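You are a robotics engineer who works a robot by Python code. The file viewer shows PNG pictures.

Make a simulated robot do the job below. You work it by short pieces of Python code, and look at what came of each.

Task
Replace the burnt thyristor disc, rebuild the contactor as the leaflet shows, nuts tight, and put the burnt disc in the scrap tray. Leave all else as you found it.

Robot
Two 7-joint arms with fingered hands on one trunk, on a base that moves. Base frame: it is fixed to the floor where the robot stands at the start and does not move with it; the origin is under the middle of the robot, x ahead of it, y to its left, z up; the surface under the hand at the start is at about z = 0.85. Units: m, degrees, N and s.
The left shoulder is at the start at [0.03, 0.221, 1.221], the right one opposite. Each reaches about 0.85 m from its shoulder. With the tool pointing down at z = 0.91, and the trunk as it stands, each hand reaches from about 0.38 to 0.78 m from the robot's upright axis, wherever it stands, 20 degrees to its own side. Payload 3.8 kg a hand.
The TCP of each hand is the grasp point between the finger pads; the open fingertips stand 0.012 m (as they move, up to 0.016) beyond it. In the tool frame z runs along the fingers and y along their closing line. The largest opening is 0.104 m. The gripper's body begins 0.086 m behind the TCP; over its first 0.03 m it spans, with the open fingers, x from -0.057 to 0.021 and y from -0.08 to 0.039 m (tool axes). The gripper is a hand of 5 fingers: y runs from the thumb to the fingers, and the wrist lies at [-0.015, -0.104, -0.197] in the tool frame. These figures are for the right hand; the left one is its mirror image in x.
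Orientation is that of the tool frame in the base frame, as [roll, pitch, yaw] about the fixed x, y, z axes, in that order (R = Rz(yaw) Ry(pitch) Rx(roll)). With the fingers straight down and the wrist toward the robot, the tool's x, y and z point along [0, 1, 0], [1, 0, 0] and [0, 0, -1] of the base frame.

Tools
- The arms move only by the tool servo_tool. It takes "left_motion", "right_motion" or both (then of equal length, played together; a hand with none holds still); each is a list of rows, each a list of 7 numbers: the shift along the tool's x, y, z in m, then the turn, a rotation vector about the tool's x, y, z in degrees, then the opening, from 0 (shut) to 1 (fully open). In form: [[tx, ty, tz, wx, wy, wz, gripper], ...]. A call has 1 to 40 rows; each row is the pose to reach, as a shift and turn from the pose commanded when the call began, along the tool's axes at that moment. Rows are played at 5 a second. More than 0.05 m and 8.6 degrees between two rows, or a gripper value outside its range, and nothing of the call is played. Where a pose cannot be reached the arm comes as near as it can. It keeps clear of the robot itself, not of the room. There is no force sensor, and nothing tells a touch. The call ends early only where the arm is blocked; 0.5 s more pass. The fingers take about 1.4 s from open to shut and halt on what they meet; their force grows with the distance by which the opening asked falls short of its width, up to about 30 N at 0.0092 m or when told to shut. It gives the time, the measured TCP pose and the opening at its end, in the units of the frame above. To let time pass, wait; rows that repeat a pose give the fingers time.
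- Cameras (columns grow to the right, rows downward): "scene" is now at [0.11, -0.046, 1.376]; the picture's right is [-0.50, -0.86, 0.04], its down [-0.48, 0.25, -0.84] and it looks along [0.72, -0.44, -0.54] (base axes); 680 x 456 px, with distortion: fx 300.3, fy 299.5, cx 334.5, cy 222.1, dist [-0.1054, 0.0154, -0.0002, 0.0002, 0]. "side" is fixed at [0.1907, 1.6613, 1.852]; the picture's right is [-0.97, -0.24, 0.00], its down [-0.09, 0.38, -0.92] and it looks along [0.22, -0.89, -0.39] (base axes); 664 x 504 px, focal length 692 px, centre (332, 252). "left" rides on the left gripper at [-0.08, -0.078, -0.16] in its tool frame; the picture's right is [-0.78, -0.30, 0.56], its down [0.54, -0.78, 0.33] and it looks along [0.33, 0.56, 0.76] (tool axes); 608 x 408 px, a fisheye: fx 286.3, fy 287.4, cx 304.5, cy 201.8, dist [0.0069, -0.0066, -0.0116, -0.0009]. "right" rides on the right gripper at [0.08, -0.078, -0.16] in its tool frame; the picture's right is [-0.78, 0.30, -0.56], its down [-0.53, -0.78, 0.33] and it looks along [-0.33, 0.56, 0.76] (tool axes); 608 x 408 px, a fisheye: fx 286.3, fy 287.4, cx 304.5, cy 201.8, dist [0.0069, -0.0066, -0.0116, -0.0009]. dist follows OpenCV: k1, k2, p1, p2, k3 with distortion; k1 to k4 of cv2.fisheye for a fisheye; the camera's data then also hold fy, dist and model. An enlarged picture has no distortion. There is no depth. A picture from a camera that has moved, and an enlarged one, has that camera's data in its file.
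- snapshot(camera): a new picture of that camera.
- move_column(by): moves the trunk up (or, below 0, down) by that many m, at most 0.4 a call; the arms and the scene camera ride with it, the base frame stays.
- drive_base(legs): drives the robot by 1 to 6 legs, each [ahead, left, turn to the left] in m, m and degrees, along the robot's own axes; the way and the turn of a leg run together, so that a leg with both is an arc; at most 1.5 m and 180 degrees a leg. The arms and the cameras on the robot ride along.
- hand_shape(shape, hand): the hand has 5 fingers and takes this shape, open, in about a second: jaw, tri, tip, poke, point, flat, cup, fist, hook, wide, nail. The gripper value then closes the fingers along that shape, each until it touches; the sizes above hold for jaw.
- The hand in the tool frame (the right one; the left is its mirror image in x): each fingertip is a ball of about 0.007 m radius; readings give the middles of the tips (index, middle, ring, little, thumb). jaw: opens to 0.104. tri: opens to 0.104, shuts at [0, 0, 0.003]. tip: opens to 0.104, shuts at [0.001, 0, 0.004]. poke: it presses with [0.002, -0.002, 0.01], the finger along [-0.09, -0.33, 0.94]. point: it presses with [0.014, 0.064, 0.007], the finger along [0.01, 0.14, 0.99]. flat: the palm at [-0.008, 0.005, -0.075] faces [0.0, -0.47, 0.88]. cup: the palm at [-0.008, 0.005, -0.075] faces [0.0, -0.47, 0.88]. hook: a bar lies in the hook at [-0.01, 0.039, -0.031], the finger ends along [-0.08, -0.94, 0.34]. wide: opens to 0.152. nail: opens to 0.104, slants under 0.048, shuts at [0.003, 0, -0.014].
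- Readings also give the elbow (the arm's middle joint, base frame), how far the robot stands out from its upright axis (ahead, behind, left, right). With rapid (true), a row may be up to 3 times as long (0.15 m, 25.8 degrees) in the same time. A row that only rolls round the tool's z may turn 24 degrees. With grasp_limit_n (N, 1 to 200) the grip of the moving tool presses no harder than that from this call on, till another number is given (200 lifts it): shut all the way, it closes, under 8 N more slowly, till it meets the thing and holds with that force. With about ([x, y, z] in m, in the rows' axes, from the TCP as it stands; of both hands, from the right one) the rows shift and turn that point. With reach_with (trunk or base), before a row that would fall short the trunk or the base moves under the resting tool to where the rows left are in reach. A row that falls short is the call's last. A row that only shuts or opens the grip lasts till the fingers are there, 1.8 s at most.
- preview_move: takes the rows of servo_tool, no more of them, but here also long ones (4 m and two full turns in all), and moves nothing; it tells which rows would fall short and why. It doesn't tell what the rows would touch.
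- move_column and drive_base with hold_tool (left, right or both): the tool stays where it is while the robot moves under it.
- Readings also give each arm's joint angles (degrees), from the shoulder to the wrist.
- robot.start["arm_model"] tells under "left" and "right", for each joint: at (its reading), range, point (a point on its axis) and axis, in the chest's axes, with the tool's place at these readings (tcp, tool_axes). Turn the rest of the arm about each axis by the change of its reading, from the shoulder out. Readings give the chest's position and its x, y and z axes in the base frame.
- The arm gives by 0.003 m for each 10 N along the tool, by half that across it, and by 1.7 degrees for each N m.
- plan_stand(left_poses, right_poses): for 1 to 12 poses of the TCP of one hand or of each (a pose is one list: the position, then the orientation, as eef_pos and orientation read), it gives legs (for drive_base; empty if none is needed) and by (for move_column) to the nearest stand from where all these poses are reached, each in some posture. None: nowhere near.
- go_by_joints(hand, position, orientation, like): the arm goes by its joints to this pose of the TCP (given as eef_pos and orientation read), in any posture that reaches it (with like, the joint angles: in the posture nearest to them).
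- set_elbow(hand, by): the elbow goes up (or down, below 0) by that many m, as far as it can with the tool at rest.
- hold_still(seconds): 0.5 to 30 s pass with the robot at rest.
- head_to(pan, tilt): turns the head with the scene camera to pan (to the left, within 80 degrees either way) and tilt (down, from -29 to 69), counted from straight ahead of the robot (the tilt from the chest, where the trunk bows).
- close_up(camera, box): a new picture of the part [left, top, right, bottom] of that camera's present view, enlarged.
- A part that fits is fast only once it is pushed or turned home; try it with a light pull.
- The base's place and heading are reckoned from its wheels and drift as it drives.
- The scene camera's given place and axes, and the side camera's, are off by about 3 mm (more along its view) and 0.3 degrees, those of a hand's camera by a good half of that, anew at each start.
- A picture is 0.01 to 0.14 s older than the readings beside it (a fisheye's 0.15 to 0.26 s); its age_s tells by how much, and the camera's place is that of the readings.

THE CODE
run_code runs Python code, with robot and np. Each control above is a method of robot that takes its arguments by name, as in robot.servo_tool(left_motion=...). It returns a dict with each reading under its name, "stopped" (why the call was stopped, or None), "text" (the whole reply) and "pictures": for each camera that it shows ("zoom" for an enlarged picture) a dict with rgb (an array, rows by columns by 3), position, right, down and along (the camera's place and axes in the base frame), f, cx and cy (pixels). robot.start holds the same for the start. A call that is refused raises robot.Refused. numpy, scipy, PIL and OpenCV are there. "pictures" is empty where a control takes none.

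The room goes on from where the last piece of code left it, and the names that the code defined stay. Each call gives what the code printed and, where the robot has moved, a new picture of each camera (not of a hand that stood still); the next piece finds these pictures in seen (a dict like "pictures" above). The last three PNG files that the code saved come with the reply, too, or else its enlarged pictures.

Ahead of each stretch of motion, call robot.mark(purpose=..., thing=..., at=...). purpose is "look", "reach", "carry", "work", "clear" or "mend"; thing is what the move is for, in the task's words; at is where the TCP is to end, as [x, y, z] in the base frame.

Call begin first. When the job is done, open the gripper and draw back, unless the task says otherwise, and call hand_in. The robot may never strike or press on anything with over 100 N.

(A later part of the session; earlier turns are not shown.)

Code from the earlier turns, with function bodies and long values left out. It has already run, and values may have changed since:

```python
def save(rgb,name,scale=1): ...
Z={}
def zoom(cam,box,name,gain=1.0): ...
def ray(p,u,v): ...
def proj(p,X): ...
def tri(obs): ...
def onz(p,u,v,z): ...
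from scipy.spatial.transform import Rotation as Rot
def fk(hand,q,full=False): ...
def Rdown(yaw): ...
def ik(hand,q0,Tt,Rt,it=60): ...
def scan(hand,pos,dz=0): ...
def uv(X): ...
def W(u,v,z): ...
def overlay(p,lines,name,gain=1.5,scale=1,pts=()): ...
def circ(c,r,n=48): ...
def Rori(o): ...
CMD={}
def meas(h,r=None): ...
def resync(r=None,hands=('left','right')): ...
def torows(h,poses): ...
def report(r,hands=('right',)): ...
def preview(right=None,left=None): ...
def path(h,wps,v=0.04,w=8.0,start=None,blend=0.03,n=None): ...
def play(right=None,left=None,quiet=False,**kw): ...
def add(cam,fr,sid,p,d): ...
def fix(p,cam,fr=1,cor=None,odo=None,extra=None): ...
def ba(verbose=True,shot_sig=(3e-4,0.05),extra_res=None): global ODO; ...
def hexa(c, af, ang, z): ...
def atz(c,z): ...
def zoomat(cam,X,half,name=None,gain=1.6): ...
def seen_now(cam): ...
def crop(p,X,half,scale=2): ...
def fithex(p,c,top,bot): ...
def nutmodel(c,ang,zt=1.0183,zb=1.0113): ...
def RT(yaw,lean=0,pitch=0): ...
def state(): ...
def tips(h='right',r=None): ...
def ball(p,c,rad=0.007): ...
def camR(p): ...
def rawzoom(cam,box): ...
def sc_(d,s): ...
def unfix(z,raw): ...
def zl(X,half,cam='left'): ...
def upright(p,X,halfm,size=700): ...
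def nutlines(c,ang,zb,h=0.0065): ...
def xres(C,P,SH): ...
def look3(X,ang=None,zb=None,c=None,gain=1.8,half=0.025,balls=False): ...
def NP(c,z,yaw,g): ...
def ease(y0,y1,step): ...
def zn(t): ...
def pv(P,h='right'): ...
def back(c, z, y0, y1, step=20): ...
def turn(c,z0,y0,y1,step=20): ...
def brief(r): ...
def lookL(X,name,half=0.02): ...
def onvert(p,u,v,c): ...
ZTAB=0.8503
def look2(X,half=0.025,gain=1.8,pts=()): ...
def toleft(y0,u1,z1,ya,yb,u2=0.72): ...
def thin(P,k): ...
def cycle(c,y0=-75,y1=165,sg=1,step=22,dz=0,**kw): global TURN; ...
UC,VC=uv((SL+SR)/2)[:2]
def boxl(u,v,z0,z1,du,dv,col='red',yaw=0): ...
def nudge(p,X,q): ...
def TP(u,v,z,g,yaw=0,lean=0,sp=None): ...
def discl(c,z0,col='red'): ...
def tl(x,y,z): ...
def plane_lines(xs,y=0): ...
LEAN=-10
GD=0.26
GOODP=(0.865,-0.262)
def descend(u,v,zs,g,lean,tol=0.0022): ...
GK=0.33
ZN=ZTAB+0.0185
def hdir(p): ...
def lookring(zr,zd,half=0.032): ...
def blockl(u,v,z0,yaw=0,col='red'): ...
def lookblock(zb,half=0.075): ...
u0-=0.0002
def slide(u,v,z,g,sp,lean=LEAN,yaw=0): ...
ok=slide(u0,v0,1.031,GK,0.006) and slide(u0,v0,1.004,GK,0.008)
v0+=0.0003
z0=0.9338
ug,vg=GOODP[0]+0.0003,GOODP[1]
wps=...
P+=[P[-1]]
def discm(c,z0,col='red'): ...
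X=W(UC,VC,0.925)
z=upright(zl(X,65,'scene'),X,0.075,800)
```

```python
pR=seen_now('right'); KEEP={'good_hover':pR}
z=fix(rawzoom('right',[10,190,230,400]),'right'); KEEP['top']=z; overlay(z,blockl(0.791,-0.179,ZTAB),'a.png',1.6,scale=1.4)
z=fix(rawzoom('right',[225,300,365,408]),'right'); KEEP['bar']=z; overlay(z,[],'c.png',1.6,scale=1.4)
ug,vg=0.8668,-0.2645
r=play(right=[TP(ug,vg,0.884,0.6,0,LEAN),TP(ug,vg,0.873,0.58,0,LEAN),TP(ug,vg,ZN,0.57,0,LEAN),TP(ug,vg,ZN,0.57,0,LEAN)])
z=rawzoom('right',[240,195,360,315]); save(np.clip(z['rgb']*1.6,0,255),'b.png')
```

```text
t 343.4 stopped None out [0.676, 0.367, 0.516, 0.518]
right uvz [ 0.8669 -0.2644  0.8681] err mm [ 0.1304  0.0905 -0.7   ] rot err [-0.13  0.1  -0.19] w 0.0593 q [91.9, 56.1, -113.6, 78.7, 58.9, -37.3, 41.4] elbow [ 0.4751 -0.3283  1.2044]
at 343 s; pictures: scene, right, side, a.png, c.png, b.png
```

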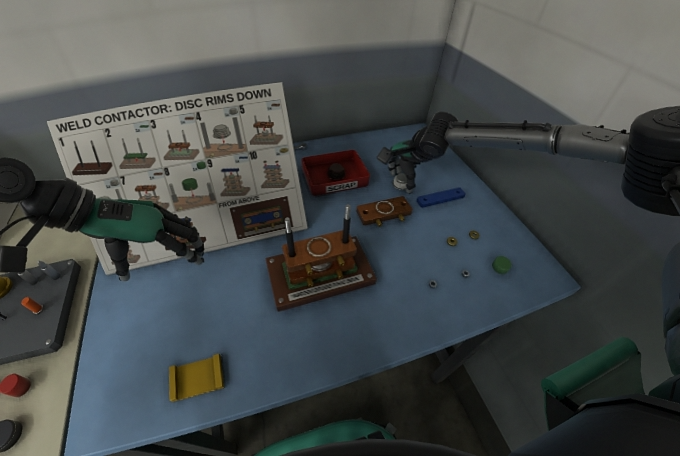

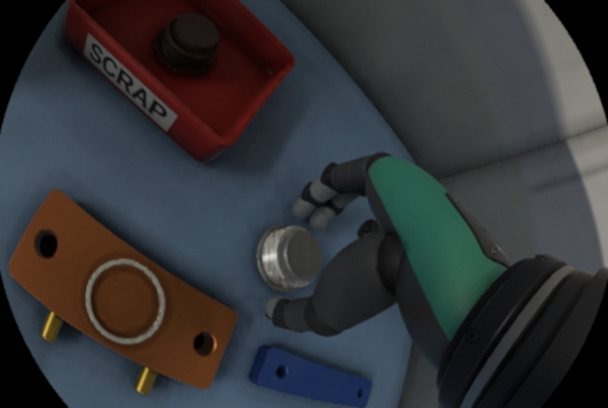

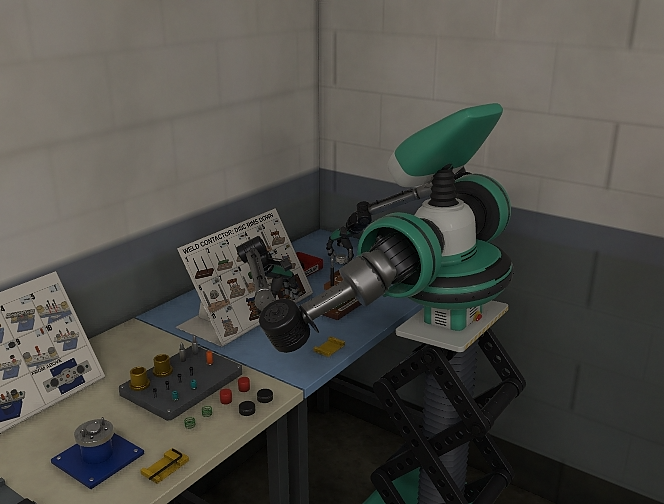

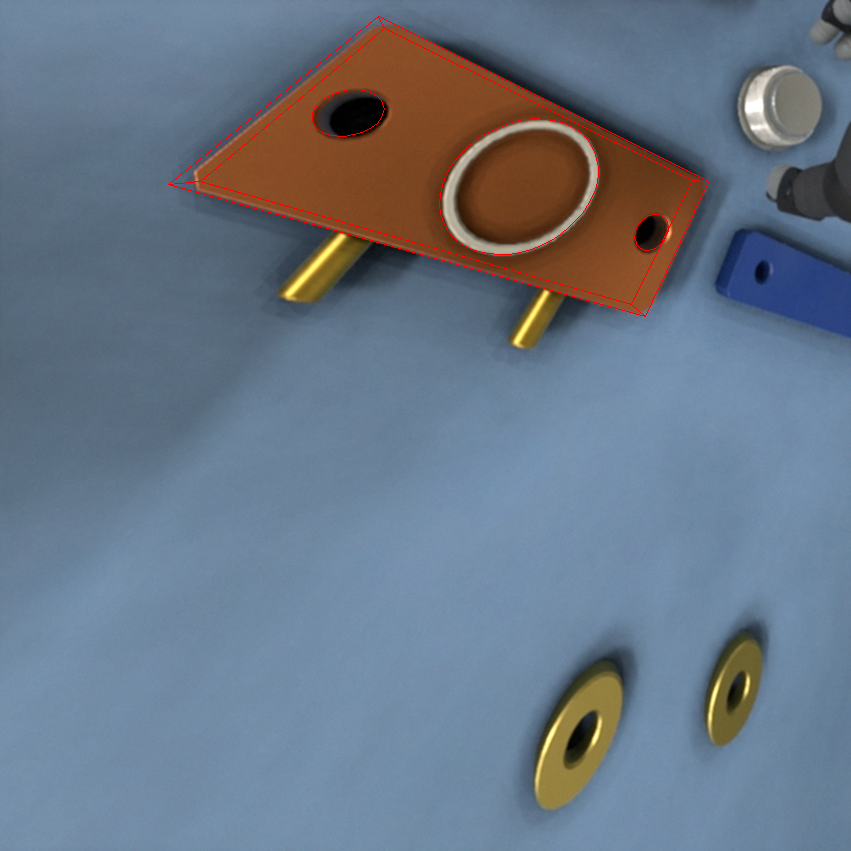

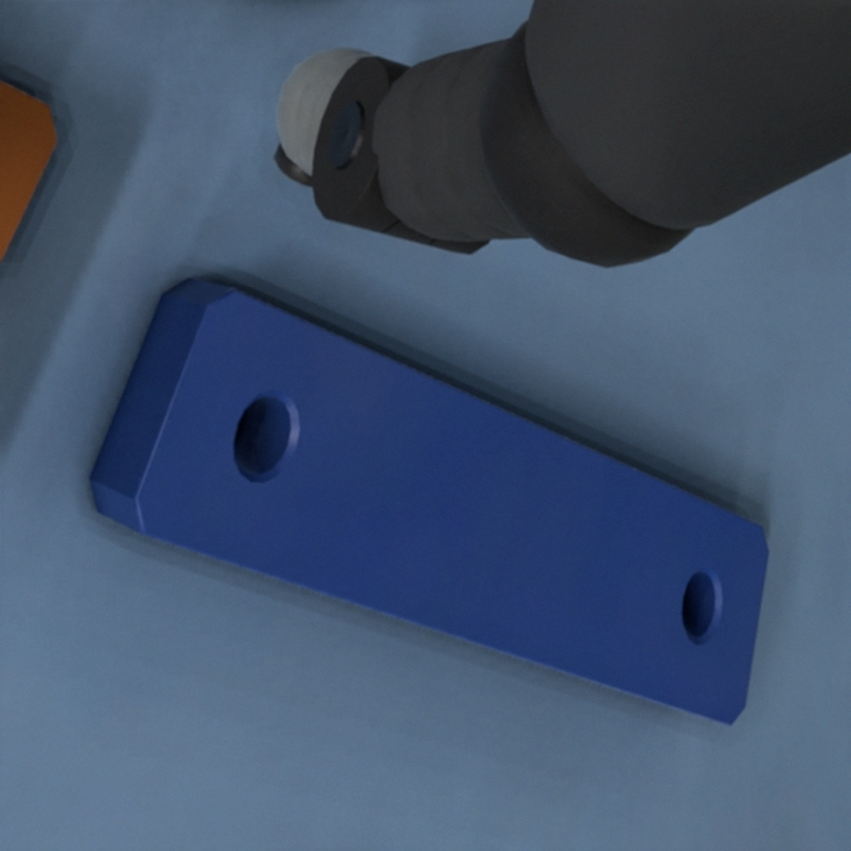

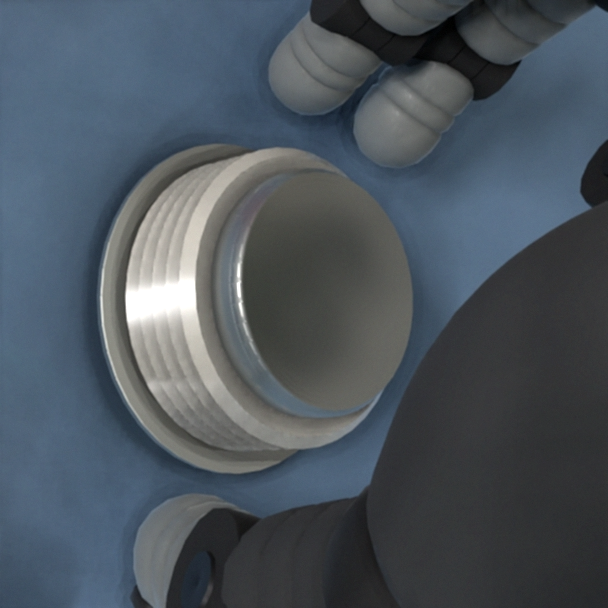

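```python
for px in ((267,436),(702,607)):
    print(uv(onz(KEEP['bar'],px[0]/1.4,px[1]/1.4,ZTAB+0.012)))
u0,v0=UC-0.0024,VC-0.001
robot.mark(purpose='carry',thing='good thyristor disc',at=[float(x) for x in W(u0,v0,0.9556)])
r=play(right=[TP(ug,vg,ZN,0.46,0,LEAN),TP(ug,vg,ZN,GD,0,LEAN),TP(ug,vg,ZN,GD,0,LEAN)],grasp_limit_n=22)
print(r['right_fingertips'])
assert 0.031<r['right_gripper_width']<0.037
wps=[TP(ug,vg,0.895,GD,0,LEAN,0.018),TP(0.83,-0.23,0.95,GD,0,LEAN),TP(0.725,-0.10,1.052,GD,0,LEAN),TP(UC+0.004,VC-0.012,1.057,GD,0,LEAN,0.03),TP(u0,v0,1.04,GD,0,LEAN,0.02),TP(u0,v0,0.985,GD,0,LEAN,0.025),TP(u0,v0,0.9625,GD,0,LEAN,0.012)]
P=path('right',wps); P+=[P[-1]]; print(len(P),pv(P))
r=play(right=P)
lookring(0.9368,0.9435)
```

```text
[ 0.7926 -0.2884  0.8623]
[ 0.7931 -0.3837  0.8623]
t 345.3 stopped None out [0.669, 0.367, 0.516, 0.518]
right uvz [ 0.8669 -0.2646  0.8681] err mm [ 0.1168 -0.1327 -0.7   ] rot err [-0.12  0.   -0.09] w 0.0327 q [91.9, 56.1, -113.6, 78.7, 58.9, -37.3, 41.4] elbow [ 0.4751 -0.3283  1.2044]
[[0.0088, 0.0251, 0.0041], [-0.0085, 0.0244, 0.0041], [-0.0261, -0.0068, -0.0614], [-0.0362, -0.0082, -0.0679], [0.0001, -0.0244, 0.0029]]
19 every row is in reach
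t 349.5 stopped None out [0.502, 0.367, 0.516, 0.467]
right uvz [0.6743 0.0072 0.9617] err mm [ 0.7608 -1.3262 -0.8   ] rot err [-0.02 -0.   -0.09] w 0.0323 q [104.6, 44.4, -112.0, 131.2, 48.0, -82.6, 90.2] elbow [ 0.5155 -0.2842  1.2522]
at 350 s; pictures: scene, right, side, c.png, a.png, b.png
```

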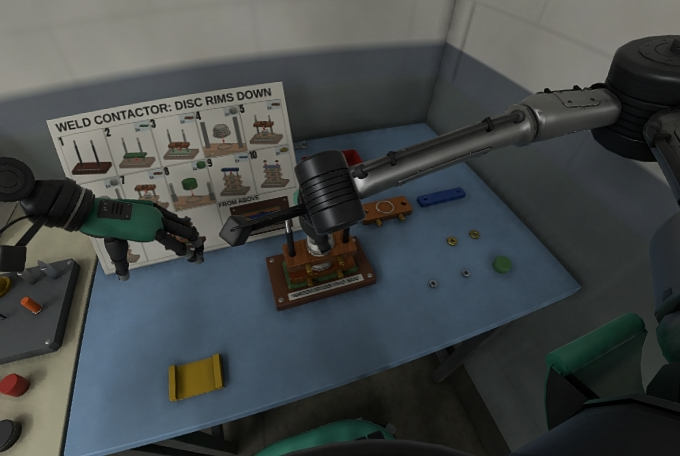

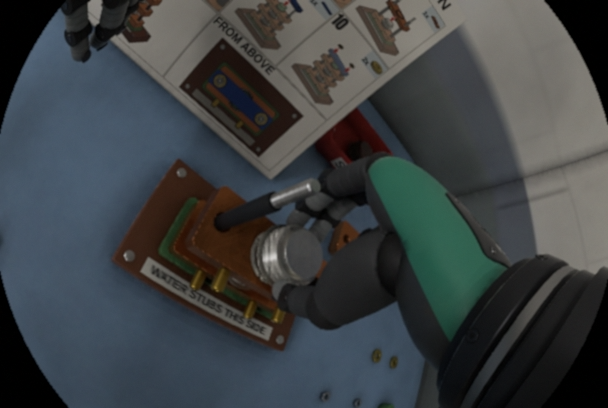

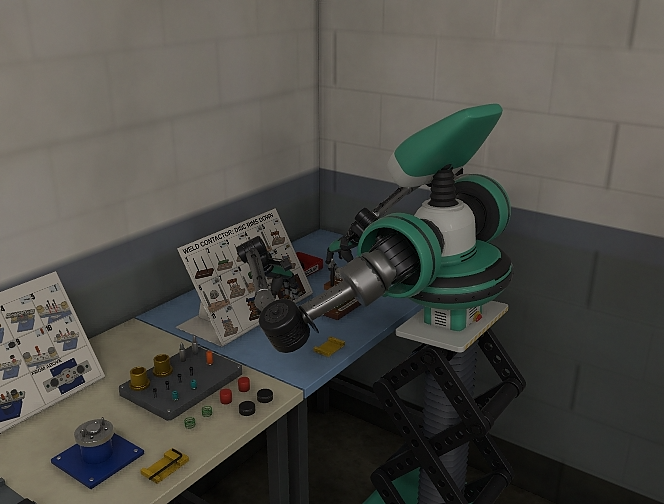

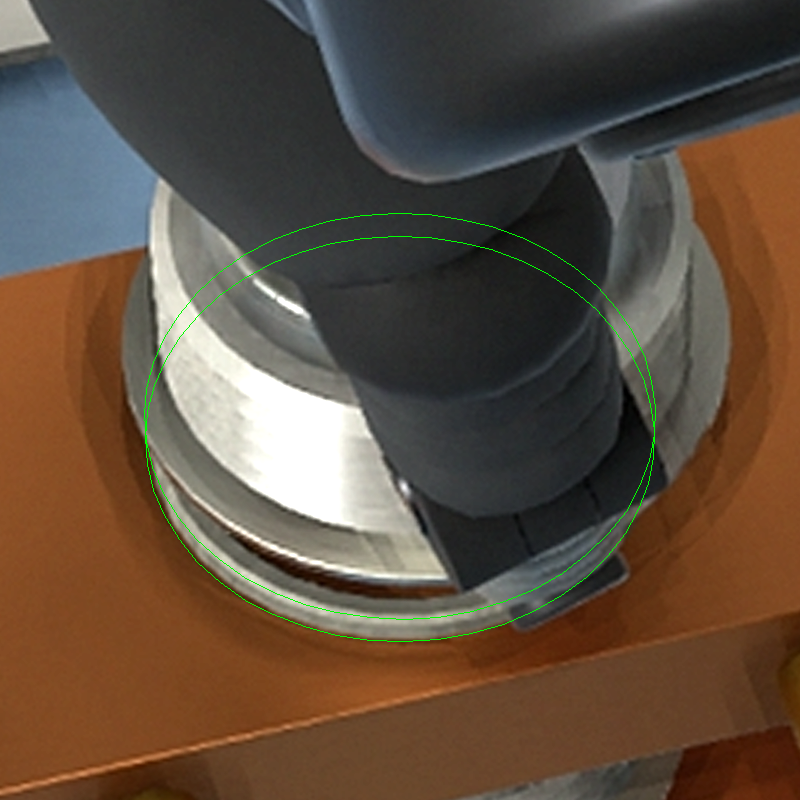

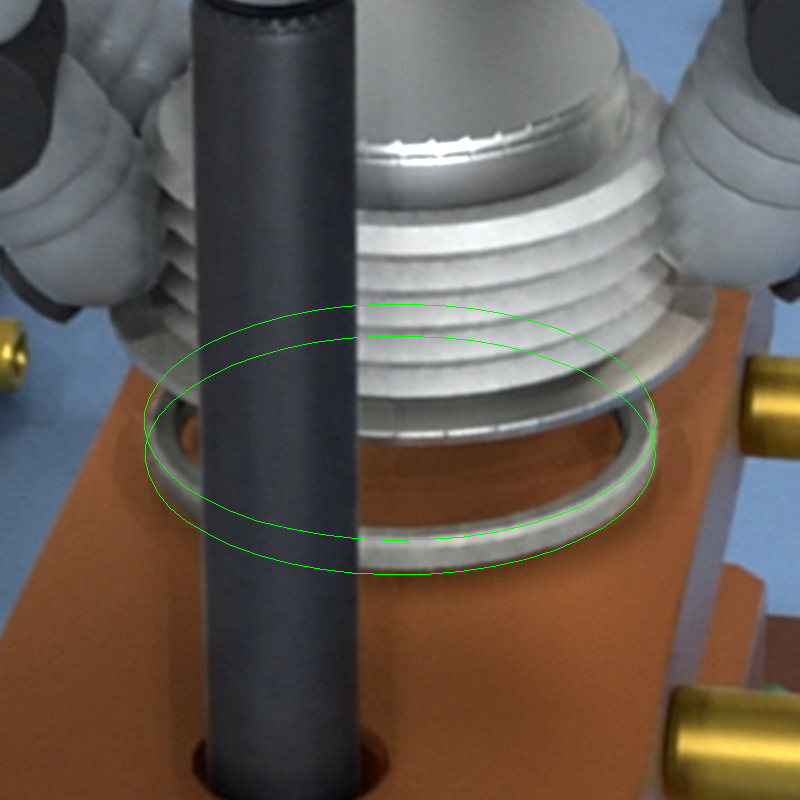

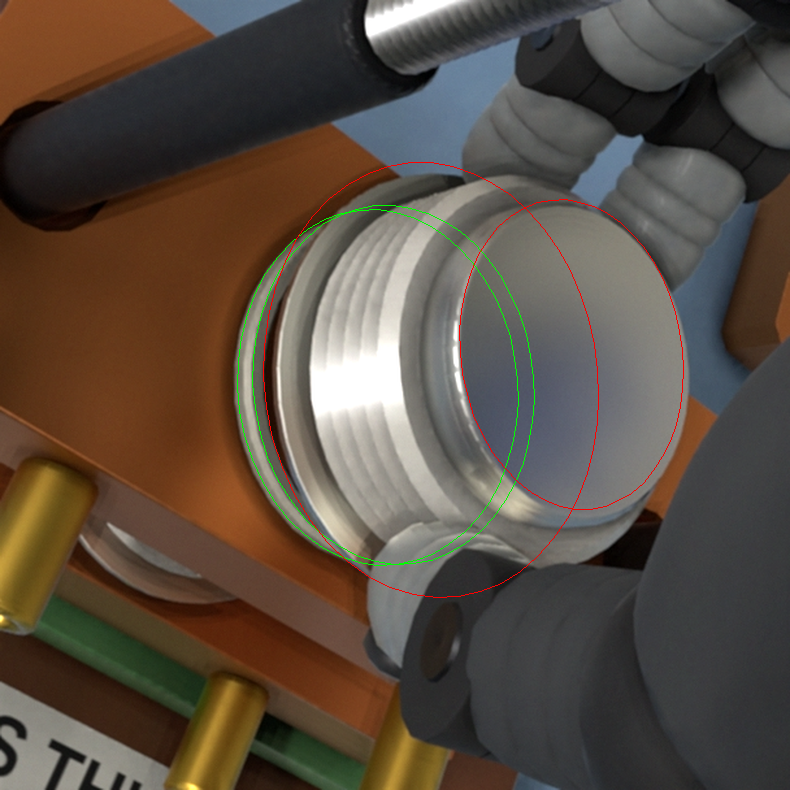

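```python
u0+=0.0003; v0+=0.0018
r=play(right=[TP(u0,v0,0.9615,GD,0,LEAN),TP(u0,v0,0.9598,GD,0,LEAN),TP(u0,v0,0.9598,GD,0,LEAN)])
lookring(0.9368,0.9405)
```

```text
t 350.2 stopped None out [0.502, 0.367, 0.516, 0.465]
right uvz [0.6746 0.0117 0.9589] err mm [ 0.732   1.3377 -0.9   ] rot err [-0.02 -0.1  -0.09] w 0.0329 q [104.1, 43.7, -112.0, 130.8, 47.8, -82.8, 90.6] elbow [ 0.5203 -0.2835  1.2528]
at 350 s; pictures: scene, side, c.png, a.png, b.png
```

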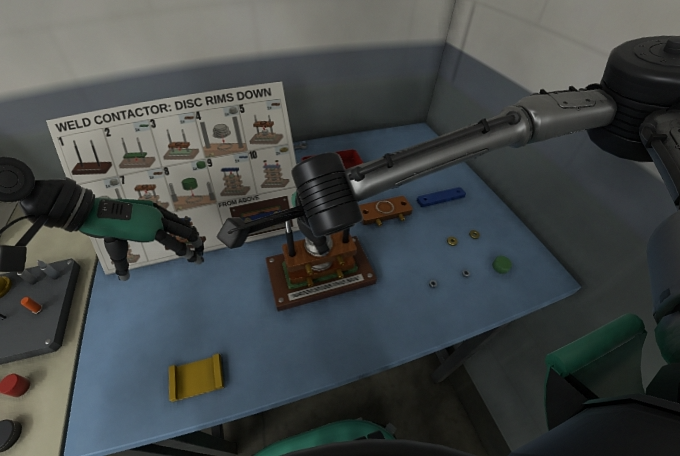

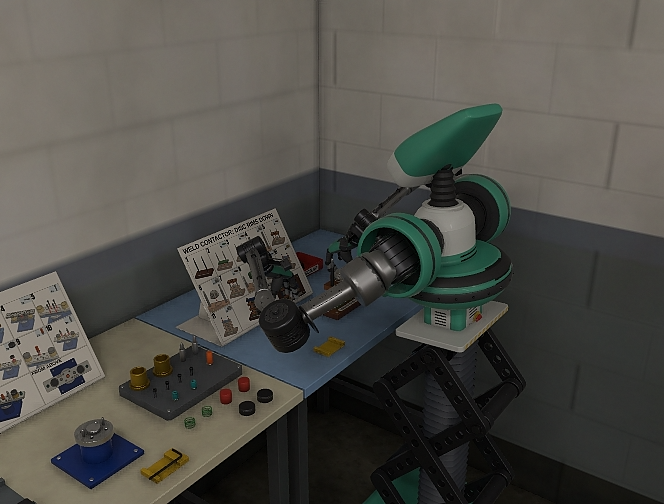

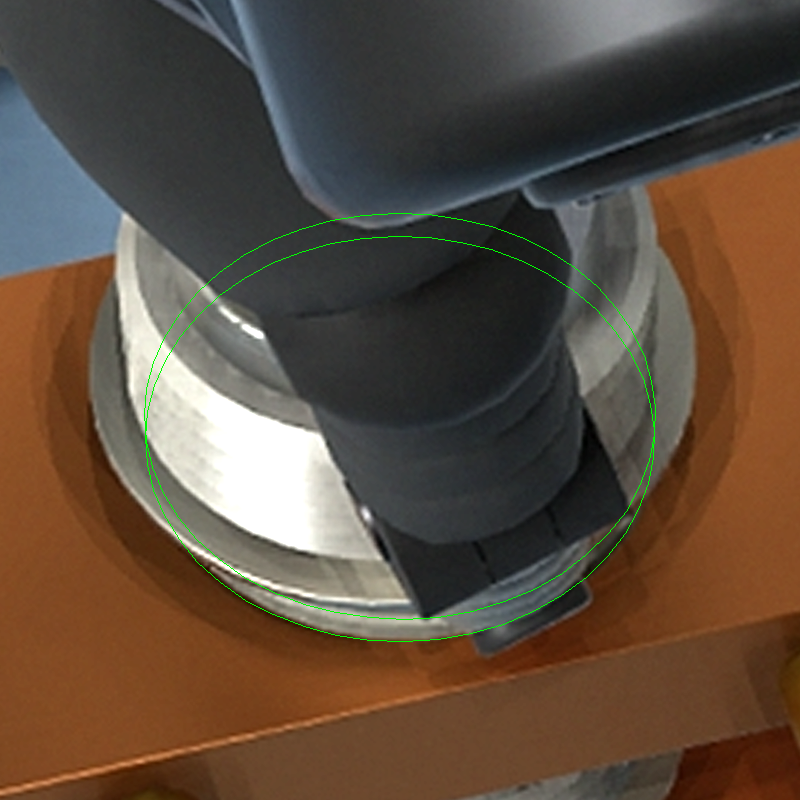

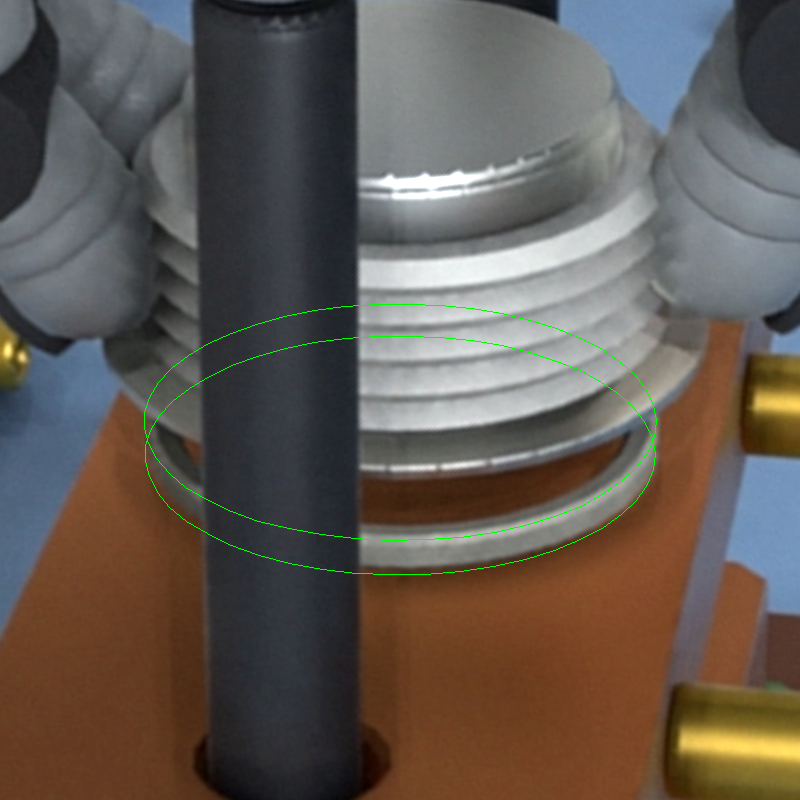

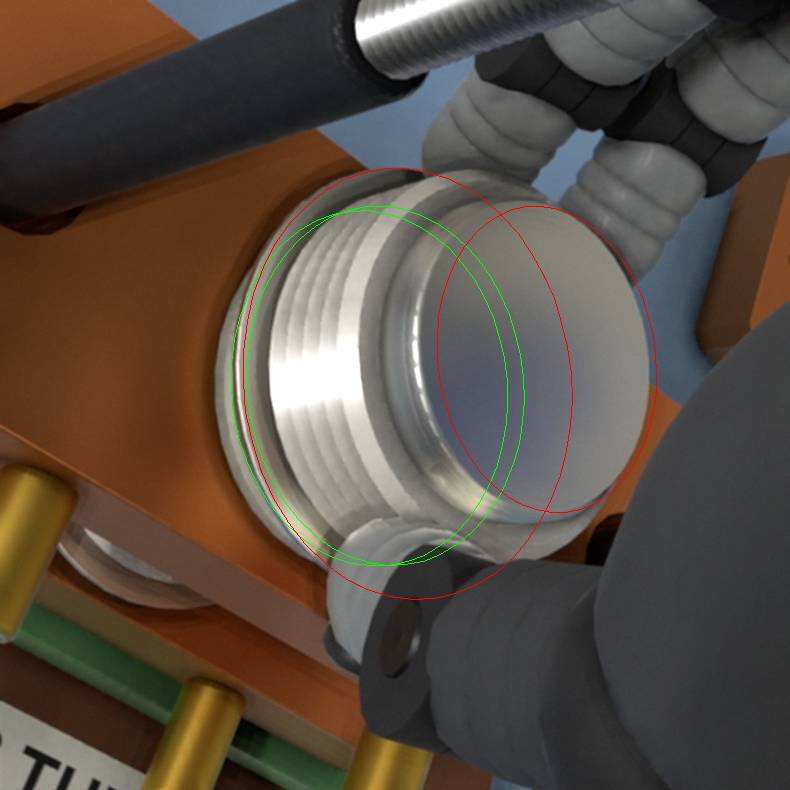

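```python
v0-=0.0005; u0+=0.0002
r=play(right=[TP(u0,v0,0.9585,GD,0,LEAN),TP(u0,v0,0.9565,GD,0,LEAN),TP(u0,v0,0.9553,GD,0,LEAN),TP(u0,v0,0.9553,GD,0,LEAN)])
lookring(0.9368,0.9368)
```

```text
t 351.1 stopped None out [0.502, 0.367, 0.516, 0.465]
right uvz [0.6754 0.0087 0.9557] err mm [ 1.3405 -1.0789  0.4   ] rot err [-0.12 -0.1  -0.09] w 0.033 q [103.6, 43.7, -112.3, 130.8, 47.0, -82.6, 90.9] elbow [ 0.5208 -0.2809  1.247 ]
at 351 s; pictures: scene, right, side, c.png, a.png, b.png
```

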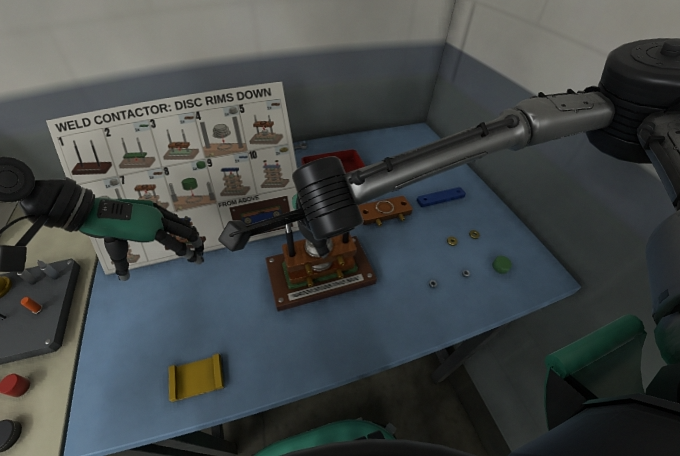

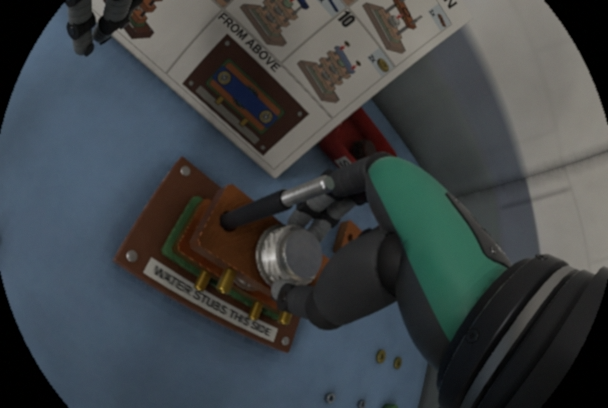

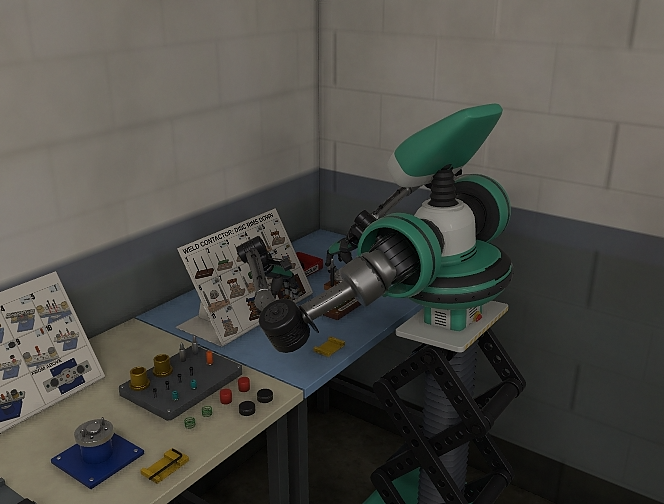

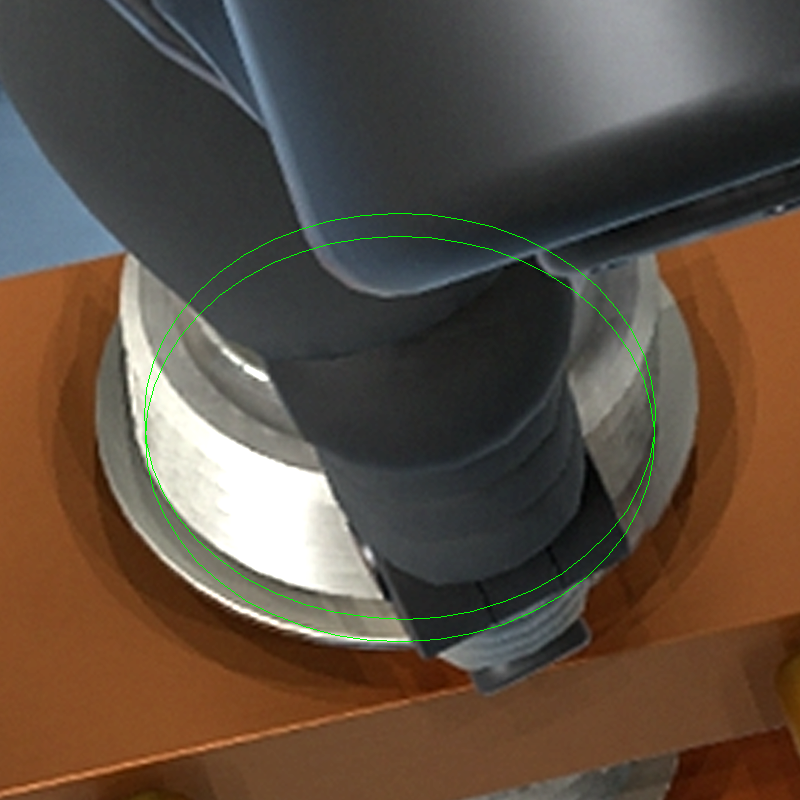

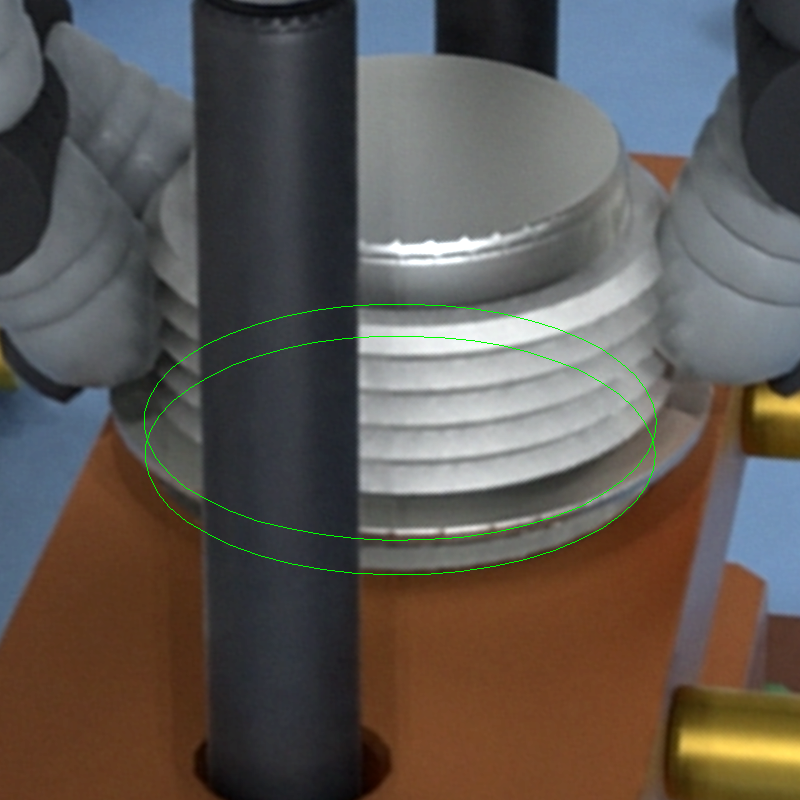

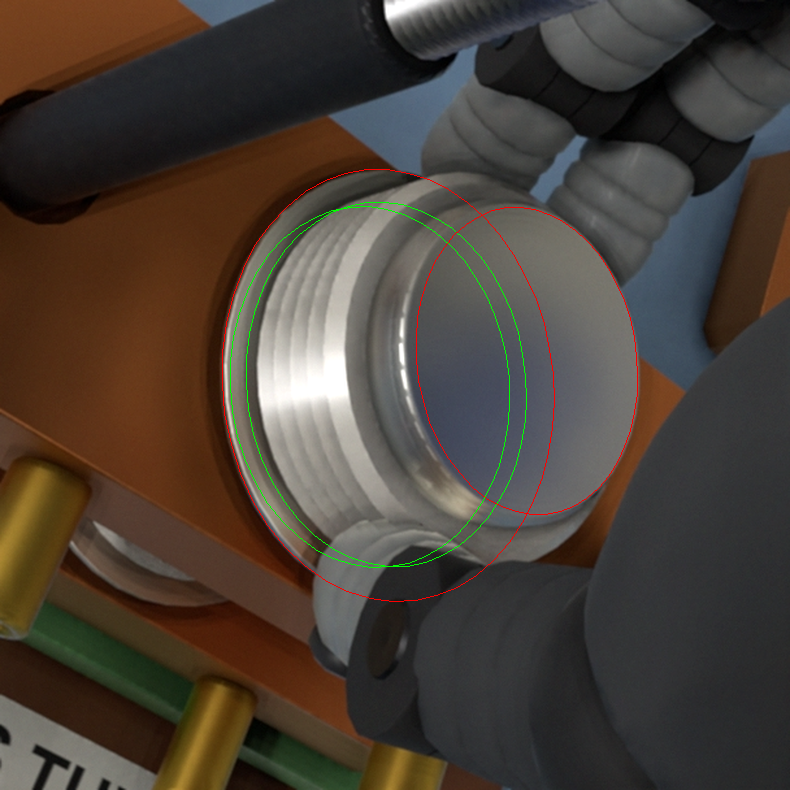

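```python
z0=0.9553
robot.mark(purpose='clear',thing='good thyristor disc',at=[float(x) for x in W(u0,v0,1.04)])
P=[TP(u0,v0,z0,0.42,0,LEAN),TP(u0,v0,z0,0.56,0,LEAN)]
P+=path('right',[TP(u0+0.0005,v0,0.98,0.56,0,LEAN,0.02),TP(u0+0.002,v0,1.035,0.58,0,LEAN,0.035)],start=P[-1])
r=play(right=P,quiet=True)
um,vm=0.7905,-0.179
robot.mark(purpose='reach',thing='top copper block',at=[float(x) for x in W(um,vm,0.864)])
wps=[TP(0.69,-0.02,1.05,0.62,0,LEAN,0.03),TP(0.735,-0.10,1.04,0.66,0,LEAN),TP(0.78,-0.17,0.95,0.68,0,LEAN),TP(um,vm,0.91,0.68,0,LEAN,0.03),TP(um,vm,0.875,0.66,0,LEAN,0.018),TP(um,vm,0.864,0.64,0,LEAN,0.008)]
P=path('right',wps); P+=[P[-1]]; print(len(P),pv(P))
r=play(right=P)
z=rawzoom('right',[200,170,360,330]); save(np.clip(z['rgb']*1.6,0,255),'b.png')
X=W(UC,VC,0.945)
z=upright(zl(X,60),X,0.045,700); Z['a']=z; overlay(z,discm(X,0.9368),'a.png',1.8)
z=upright(zl(X,45,'scene'),X,0.045,700); Z['c']=z; overlay(z,discm(X,0.9368),'c.png',1.8)
```

```text
14 every row is in reach
t 357.7 stopped None out [0.601, 0.367, 0.515, 0.537]
right uvz [ 0.7916 -0.1799  0.8623] err mm [ 1.052  -0.9002 -1.7   ] rot err [-0.22 -0.1  -0.09] w 0.0672 q [92.1, 60.5, -116.0, 102.7, 39.5, -49.0, 65.3] elbow [ 0.4572 -0.3441  1.2116]
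at 358 s; pictures: scene, right, side, b.png, a.png, c.png
```

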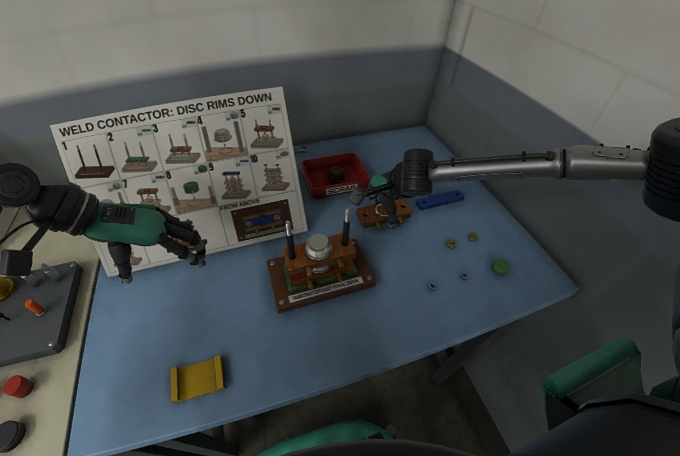

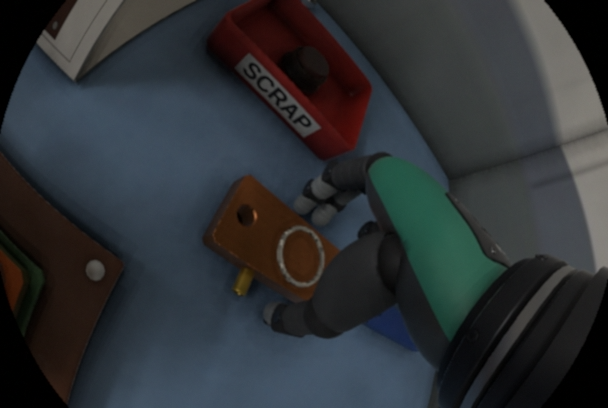

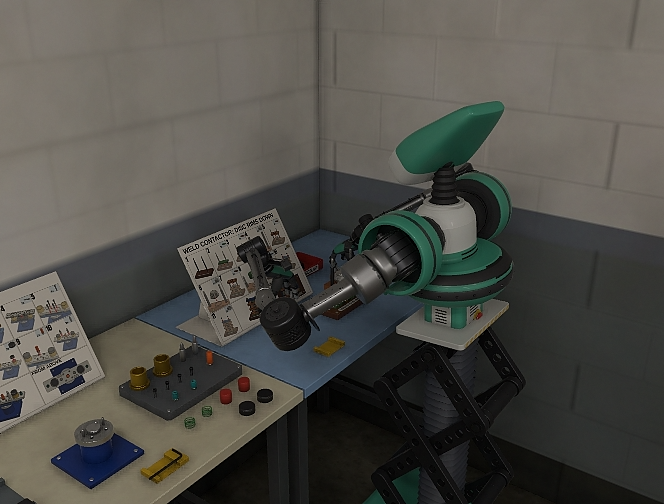

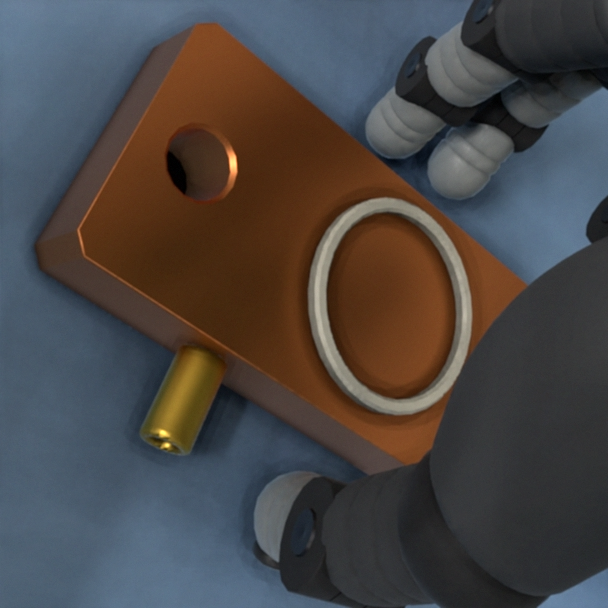

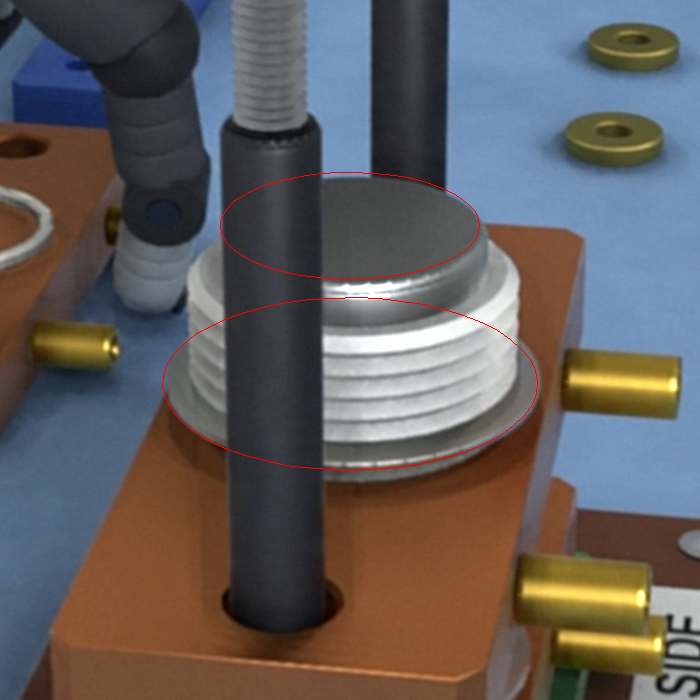

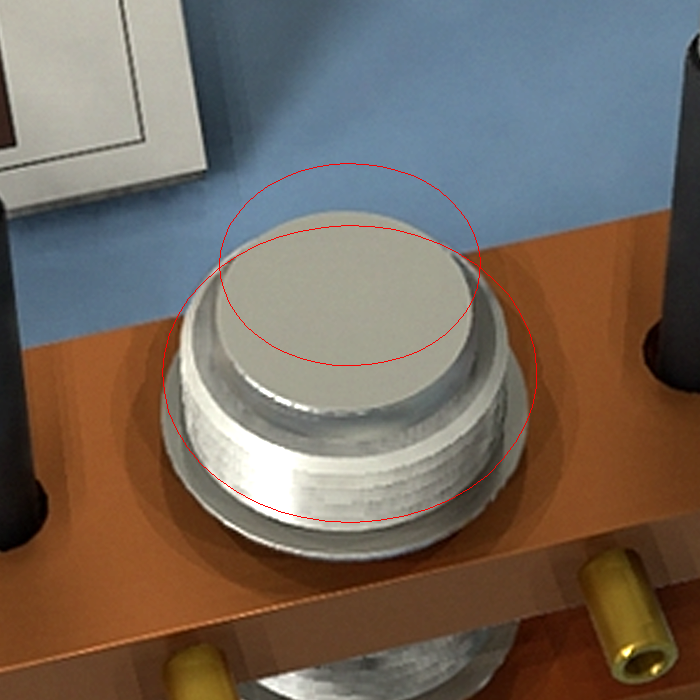

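```python
vm+=0.001; um-=0.0004
u0,v0=UC-0.002,VC+0.0002
robot.mark(purpose='carry',thing='top copper block',at=[float(x) for x in W(u0,v0,0.976)])
r=play(right=[TP(um,vm,0.864,0.5,0,LEAN),TP(um,vm,0.864,GK,0,LEAN),TP(um,vm,0.864,GK,0,LEAN)],grasp_limit_n=200)
print(r['right_fingertips'])
assert 0.037<r['right_gripper_width']<0.045
z=rawzoom('right',[200,170,360,330]); KEEP['top_held']=z
wps=[TP(um,vm,0.885,GK,0,LEAN,0.012),TP(0.775,-0.175,0.94,GK,0,LEAN,0.03),TP(0.74,-0.14,1.04,GK,0,LEAN,0.035),TP(0.715,-0.09,1.06,GK,0,LEAN,0.03),TP(u0+0.003,v0-0.008,1.058,GK,0,LEAN,0.025),TP(u0,v0,1.044,GK,0,LEAN,0.01)]
P=path('right',wps); P+=[P[-1]]*2; print(len(P),pv(P))
r=play(right=P)
lookblock(1.0305)
```

```text
t 359.4 stopped None out [0.595, 0.367, 0.515, 0.537]
right uvz [ 0.7927 -0.1777  0.8623] err mm [ 2.5723  0.3167 -1.7   ] rot err [-0.15  0.1  -0.28] w 0.0389 q [92.1, 60.5, -115.8, 102.8, 39.5, -49.2, 65.3] elbow [ 0.4572 -0.3441  1.2116]
[[0.0086, 0.0292, 0.0046], [-0.0086, 0.0296, 0.0039], [-0.0239, -0.0067, -0.0631], [-0.0364, -0.0084, -0.069], [0.0007, -0.03, 0.0025]]
18 every row is in reach
t 363.1 stopped None out [0.502, 0.367, 0.516, 0.47]
right uvz [0.6755 0.0091 1.0423] err mm [ 1.5988 -0.5853 -1.7   ] rot err [-0.05 -0.   -0.28] w 0.0399 q [110.4, 46.3, -103.2, 132.1, 59.9, -87.4, 84.0] elbow [ 0.5046 -0.2924  1.2813]
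at 363 s; pictures: scene, right, side, a.png, c.png, b.png
```

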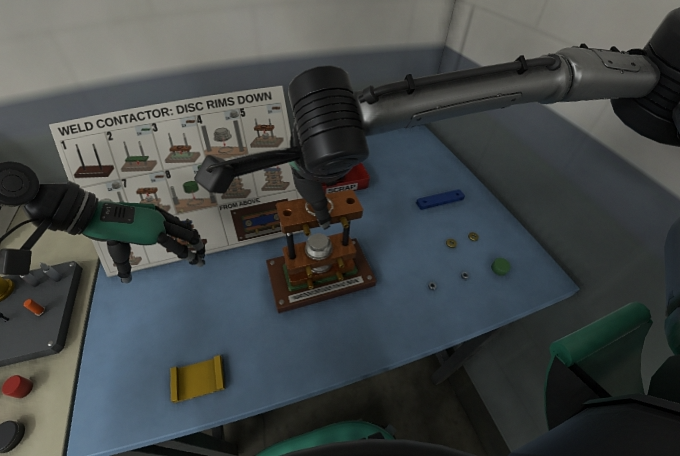

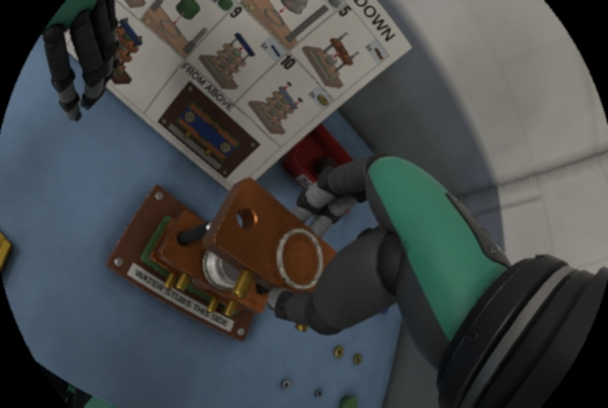

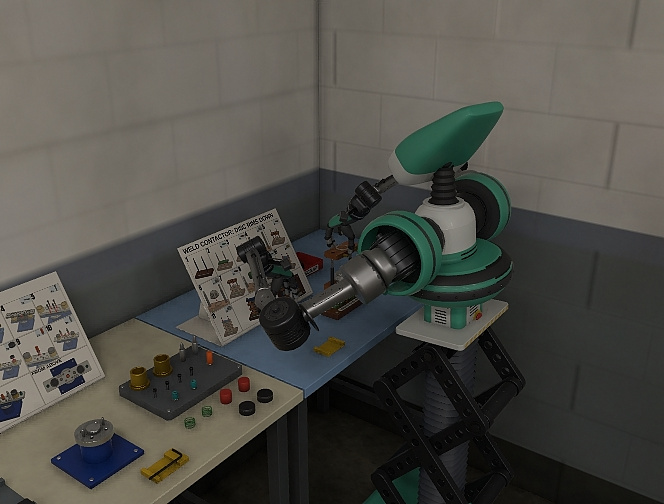

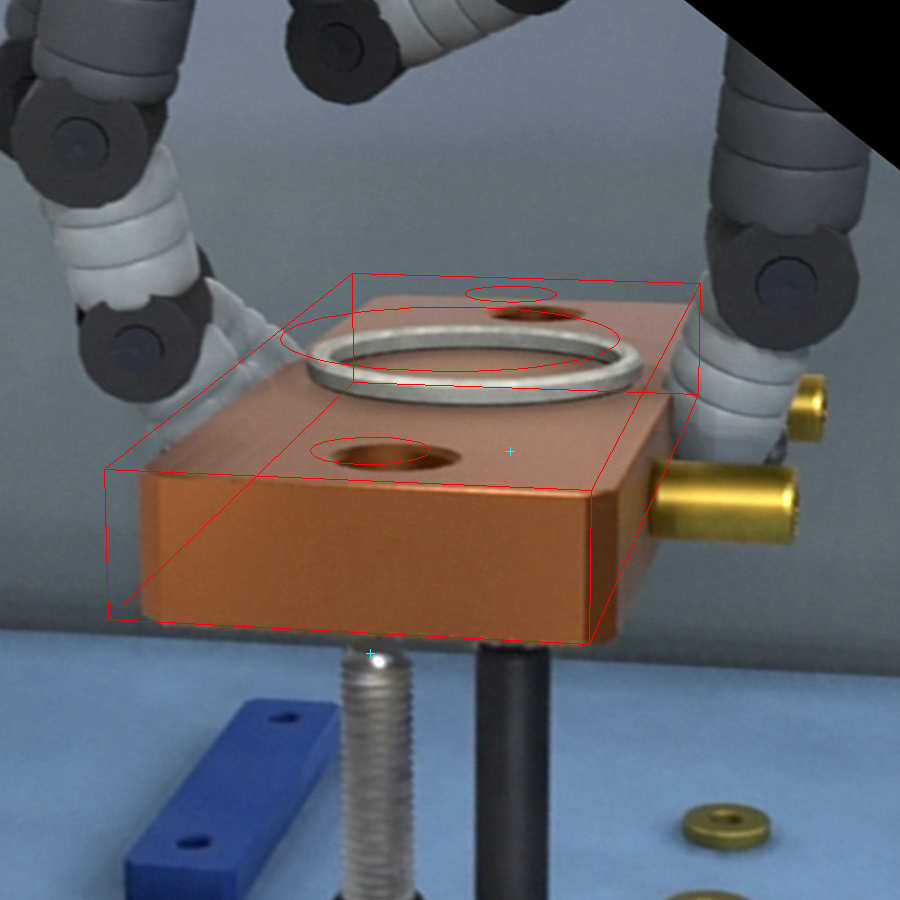

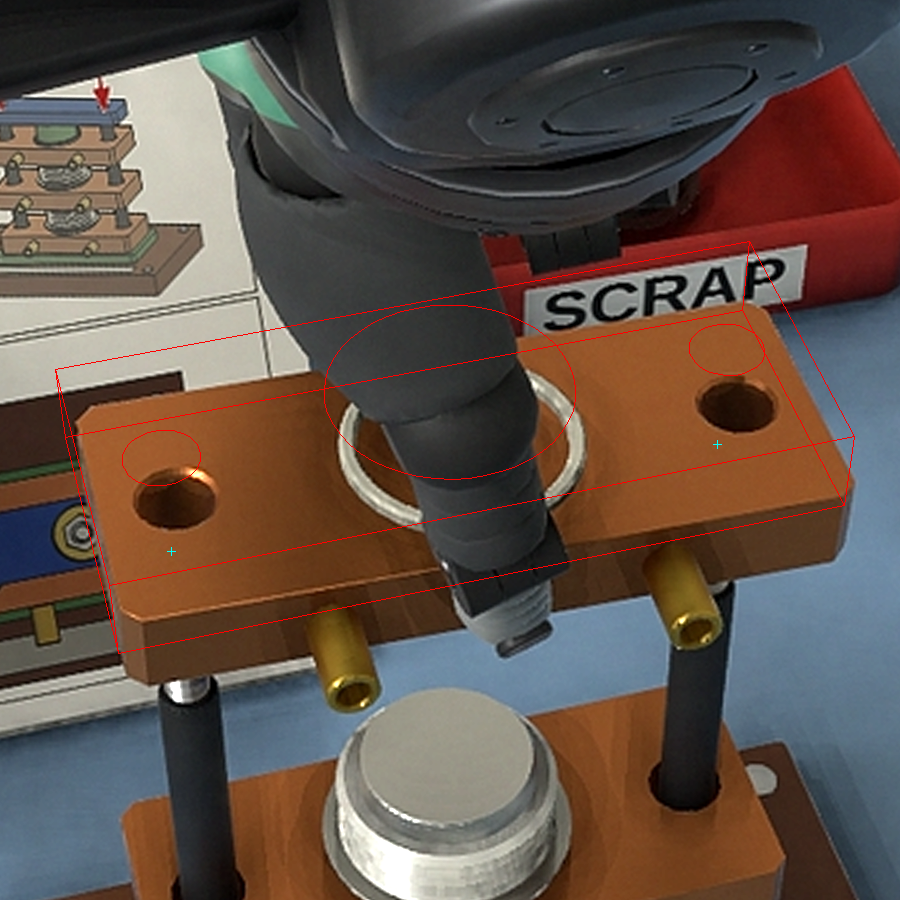

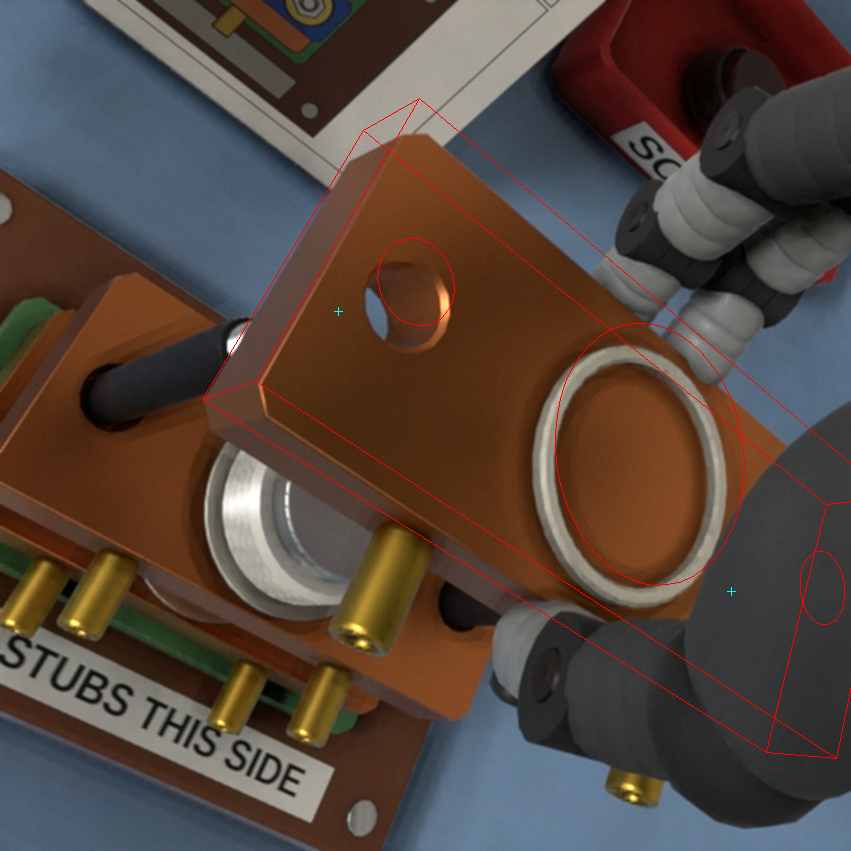

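```python
u0+=0.0025; v0+=0.0008; yw=0.5
r=play(right=[TP(u0,v0,1.0435,GK,yw,LEAN),TP(u0,v0,1.042,GK,yw,LEAN)],quiet=True)
ok=slide(u0,v0,1.031,GK,0.006,yaw=yw)
print(ok)
lookblock(CMD['right'][0][2]-0.014)
```

```text
1.031 [ 1.3 -0.6 -0.3] [-0.   0.1 -0.2] 0.0399 [[0.0092, 0.0282, 0.0038], [-0.0095, 0.0288, 0.0044], [0.001, -0.0306, 0.0035]]
True
at 365 s; pictures: scene, right, side, a.png, c.png, b.png
```

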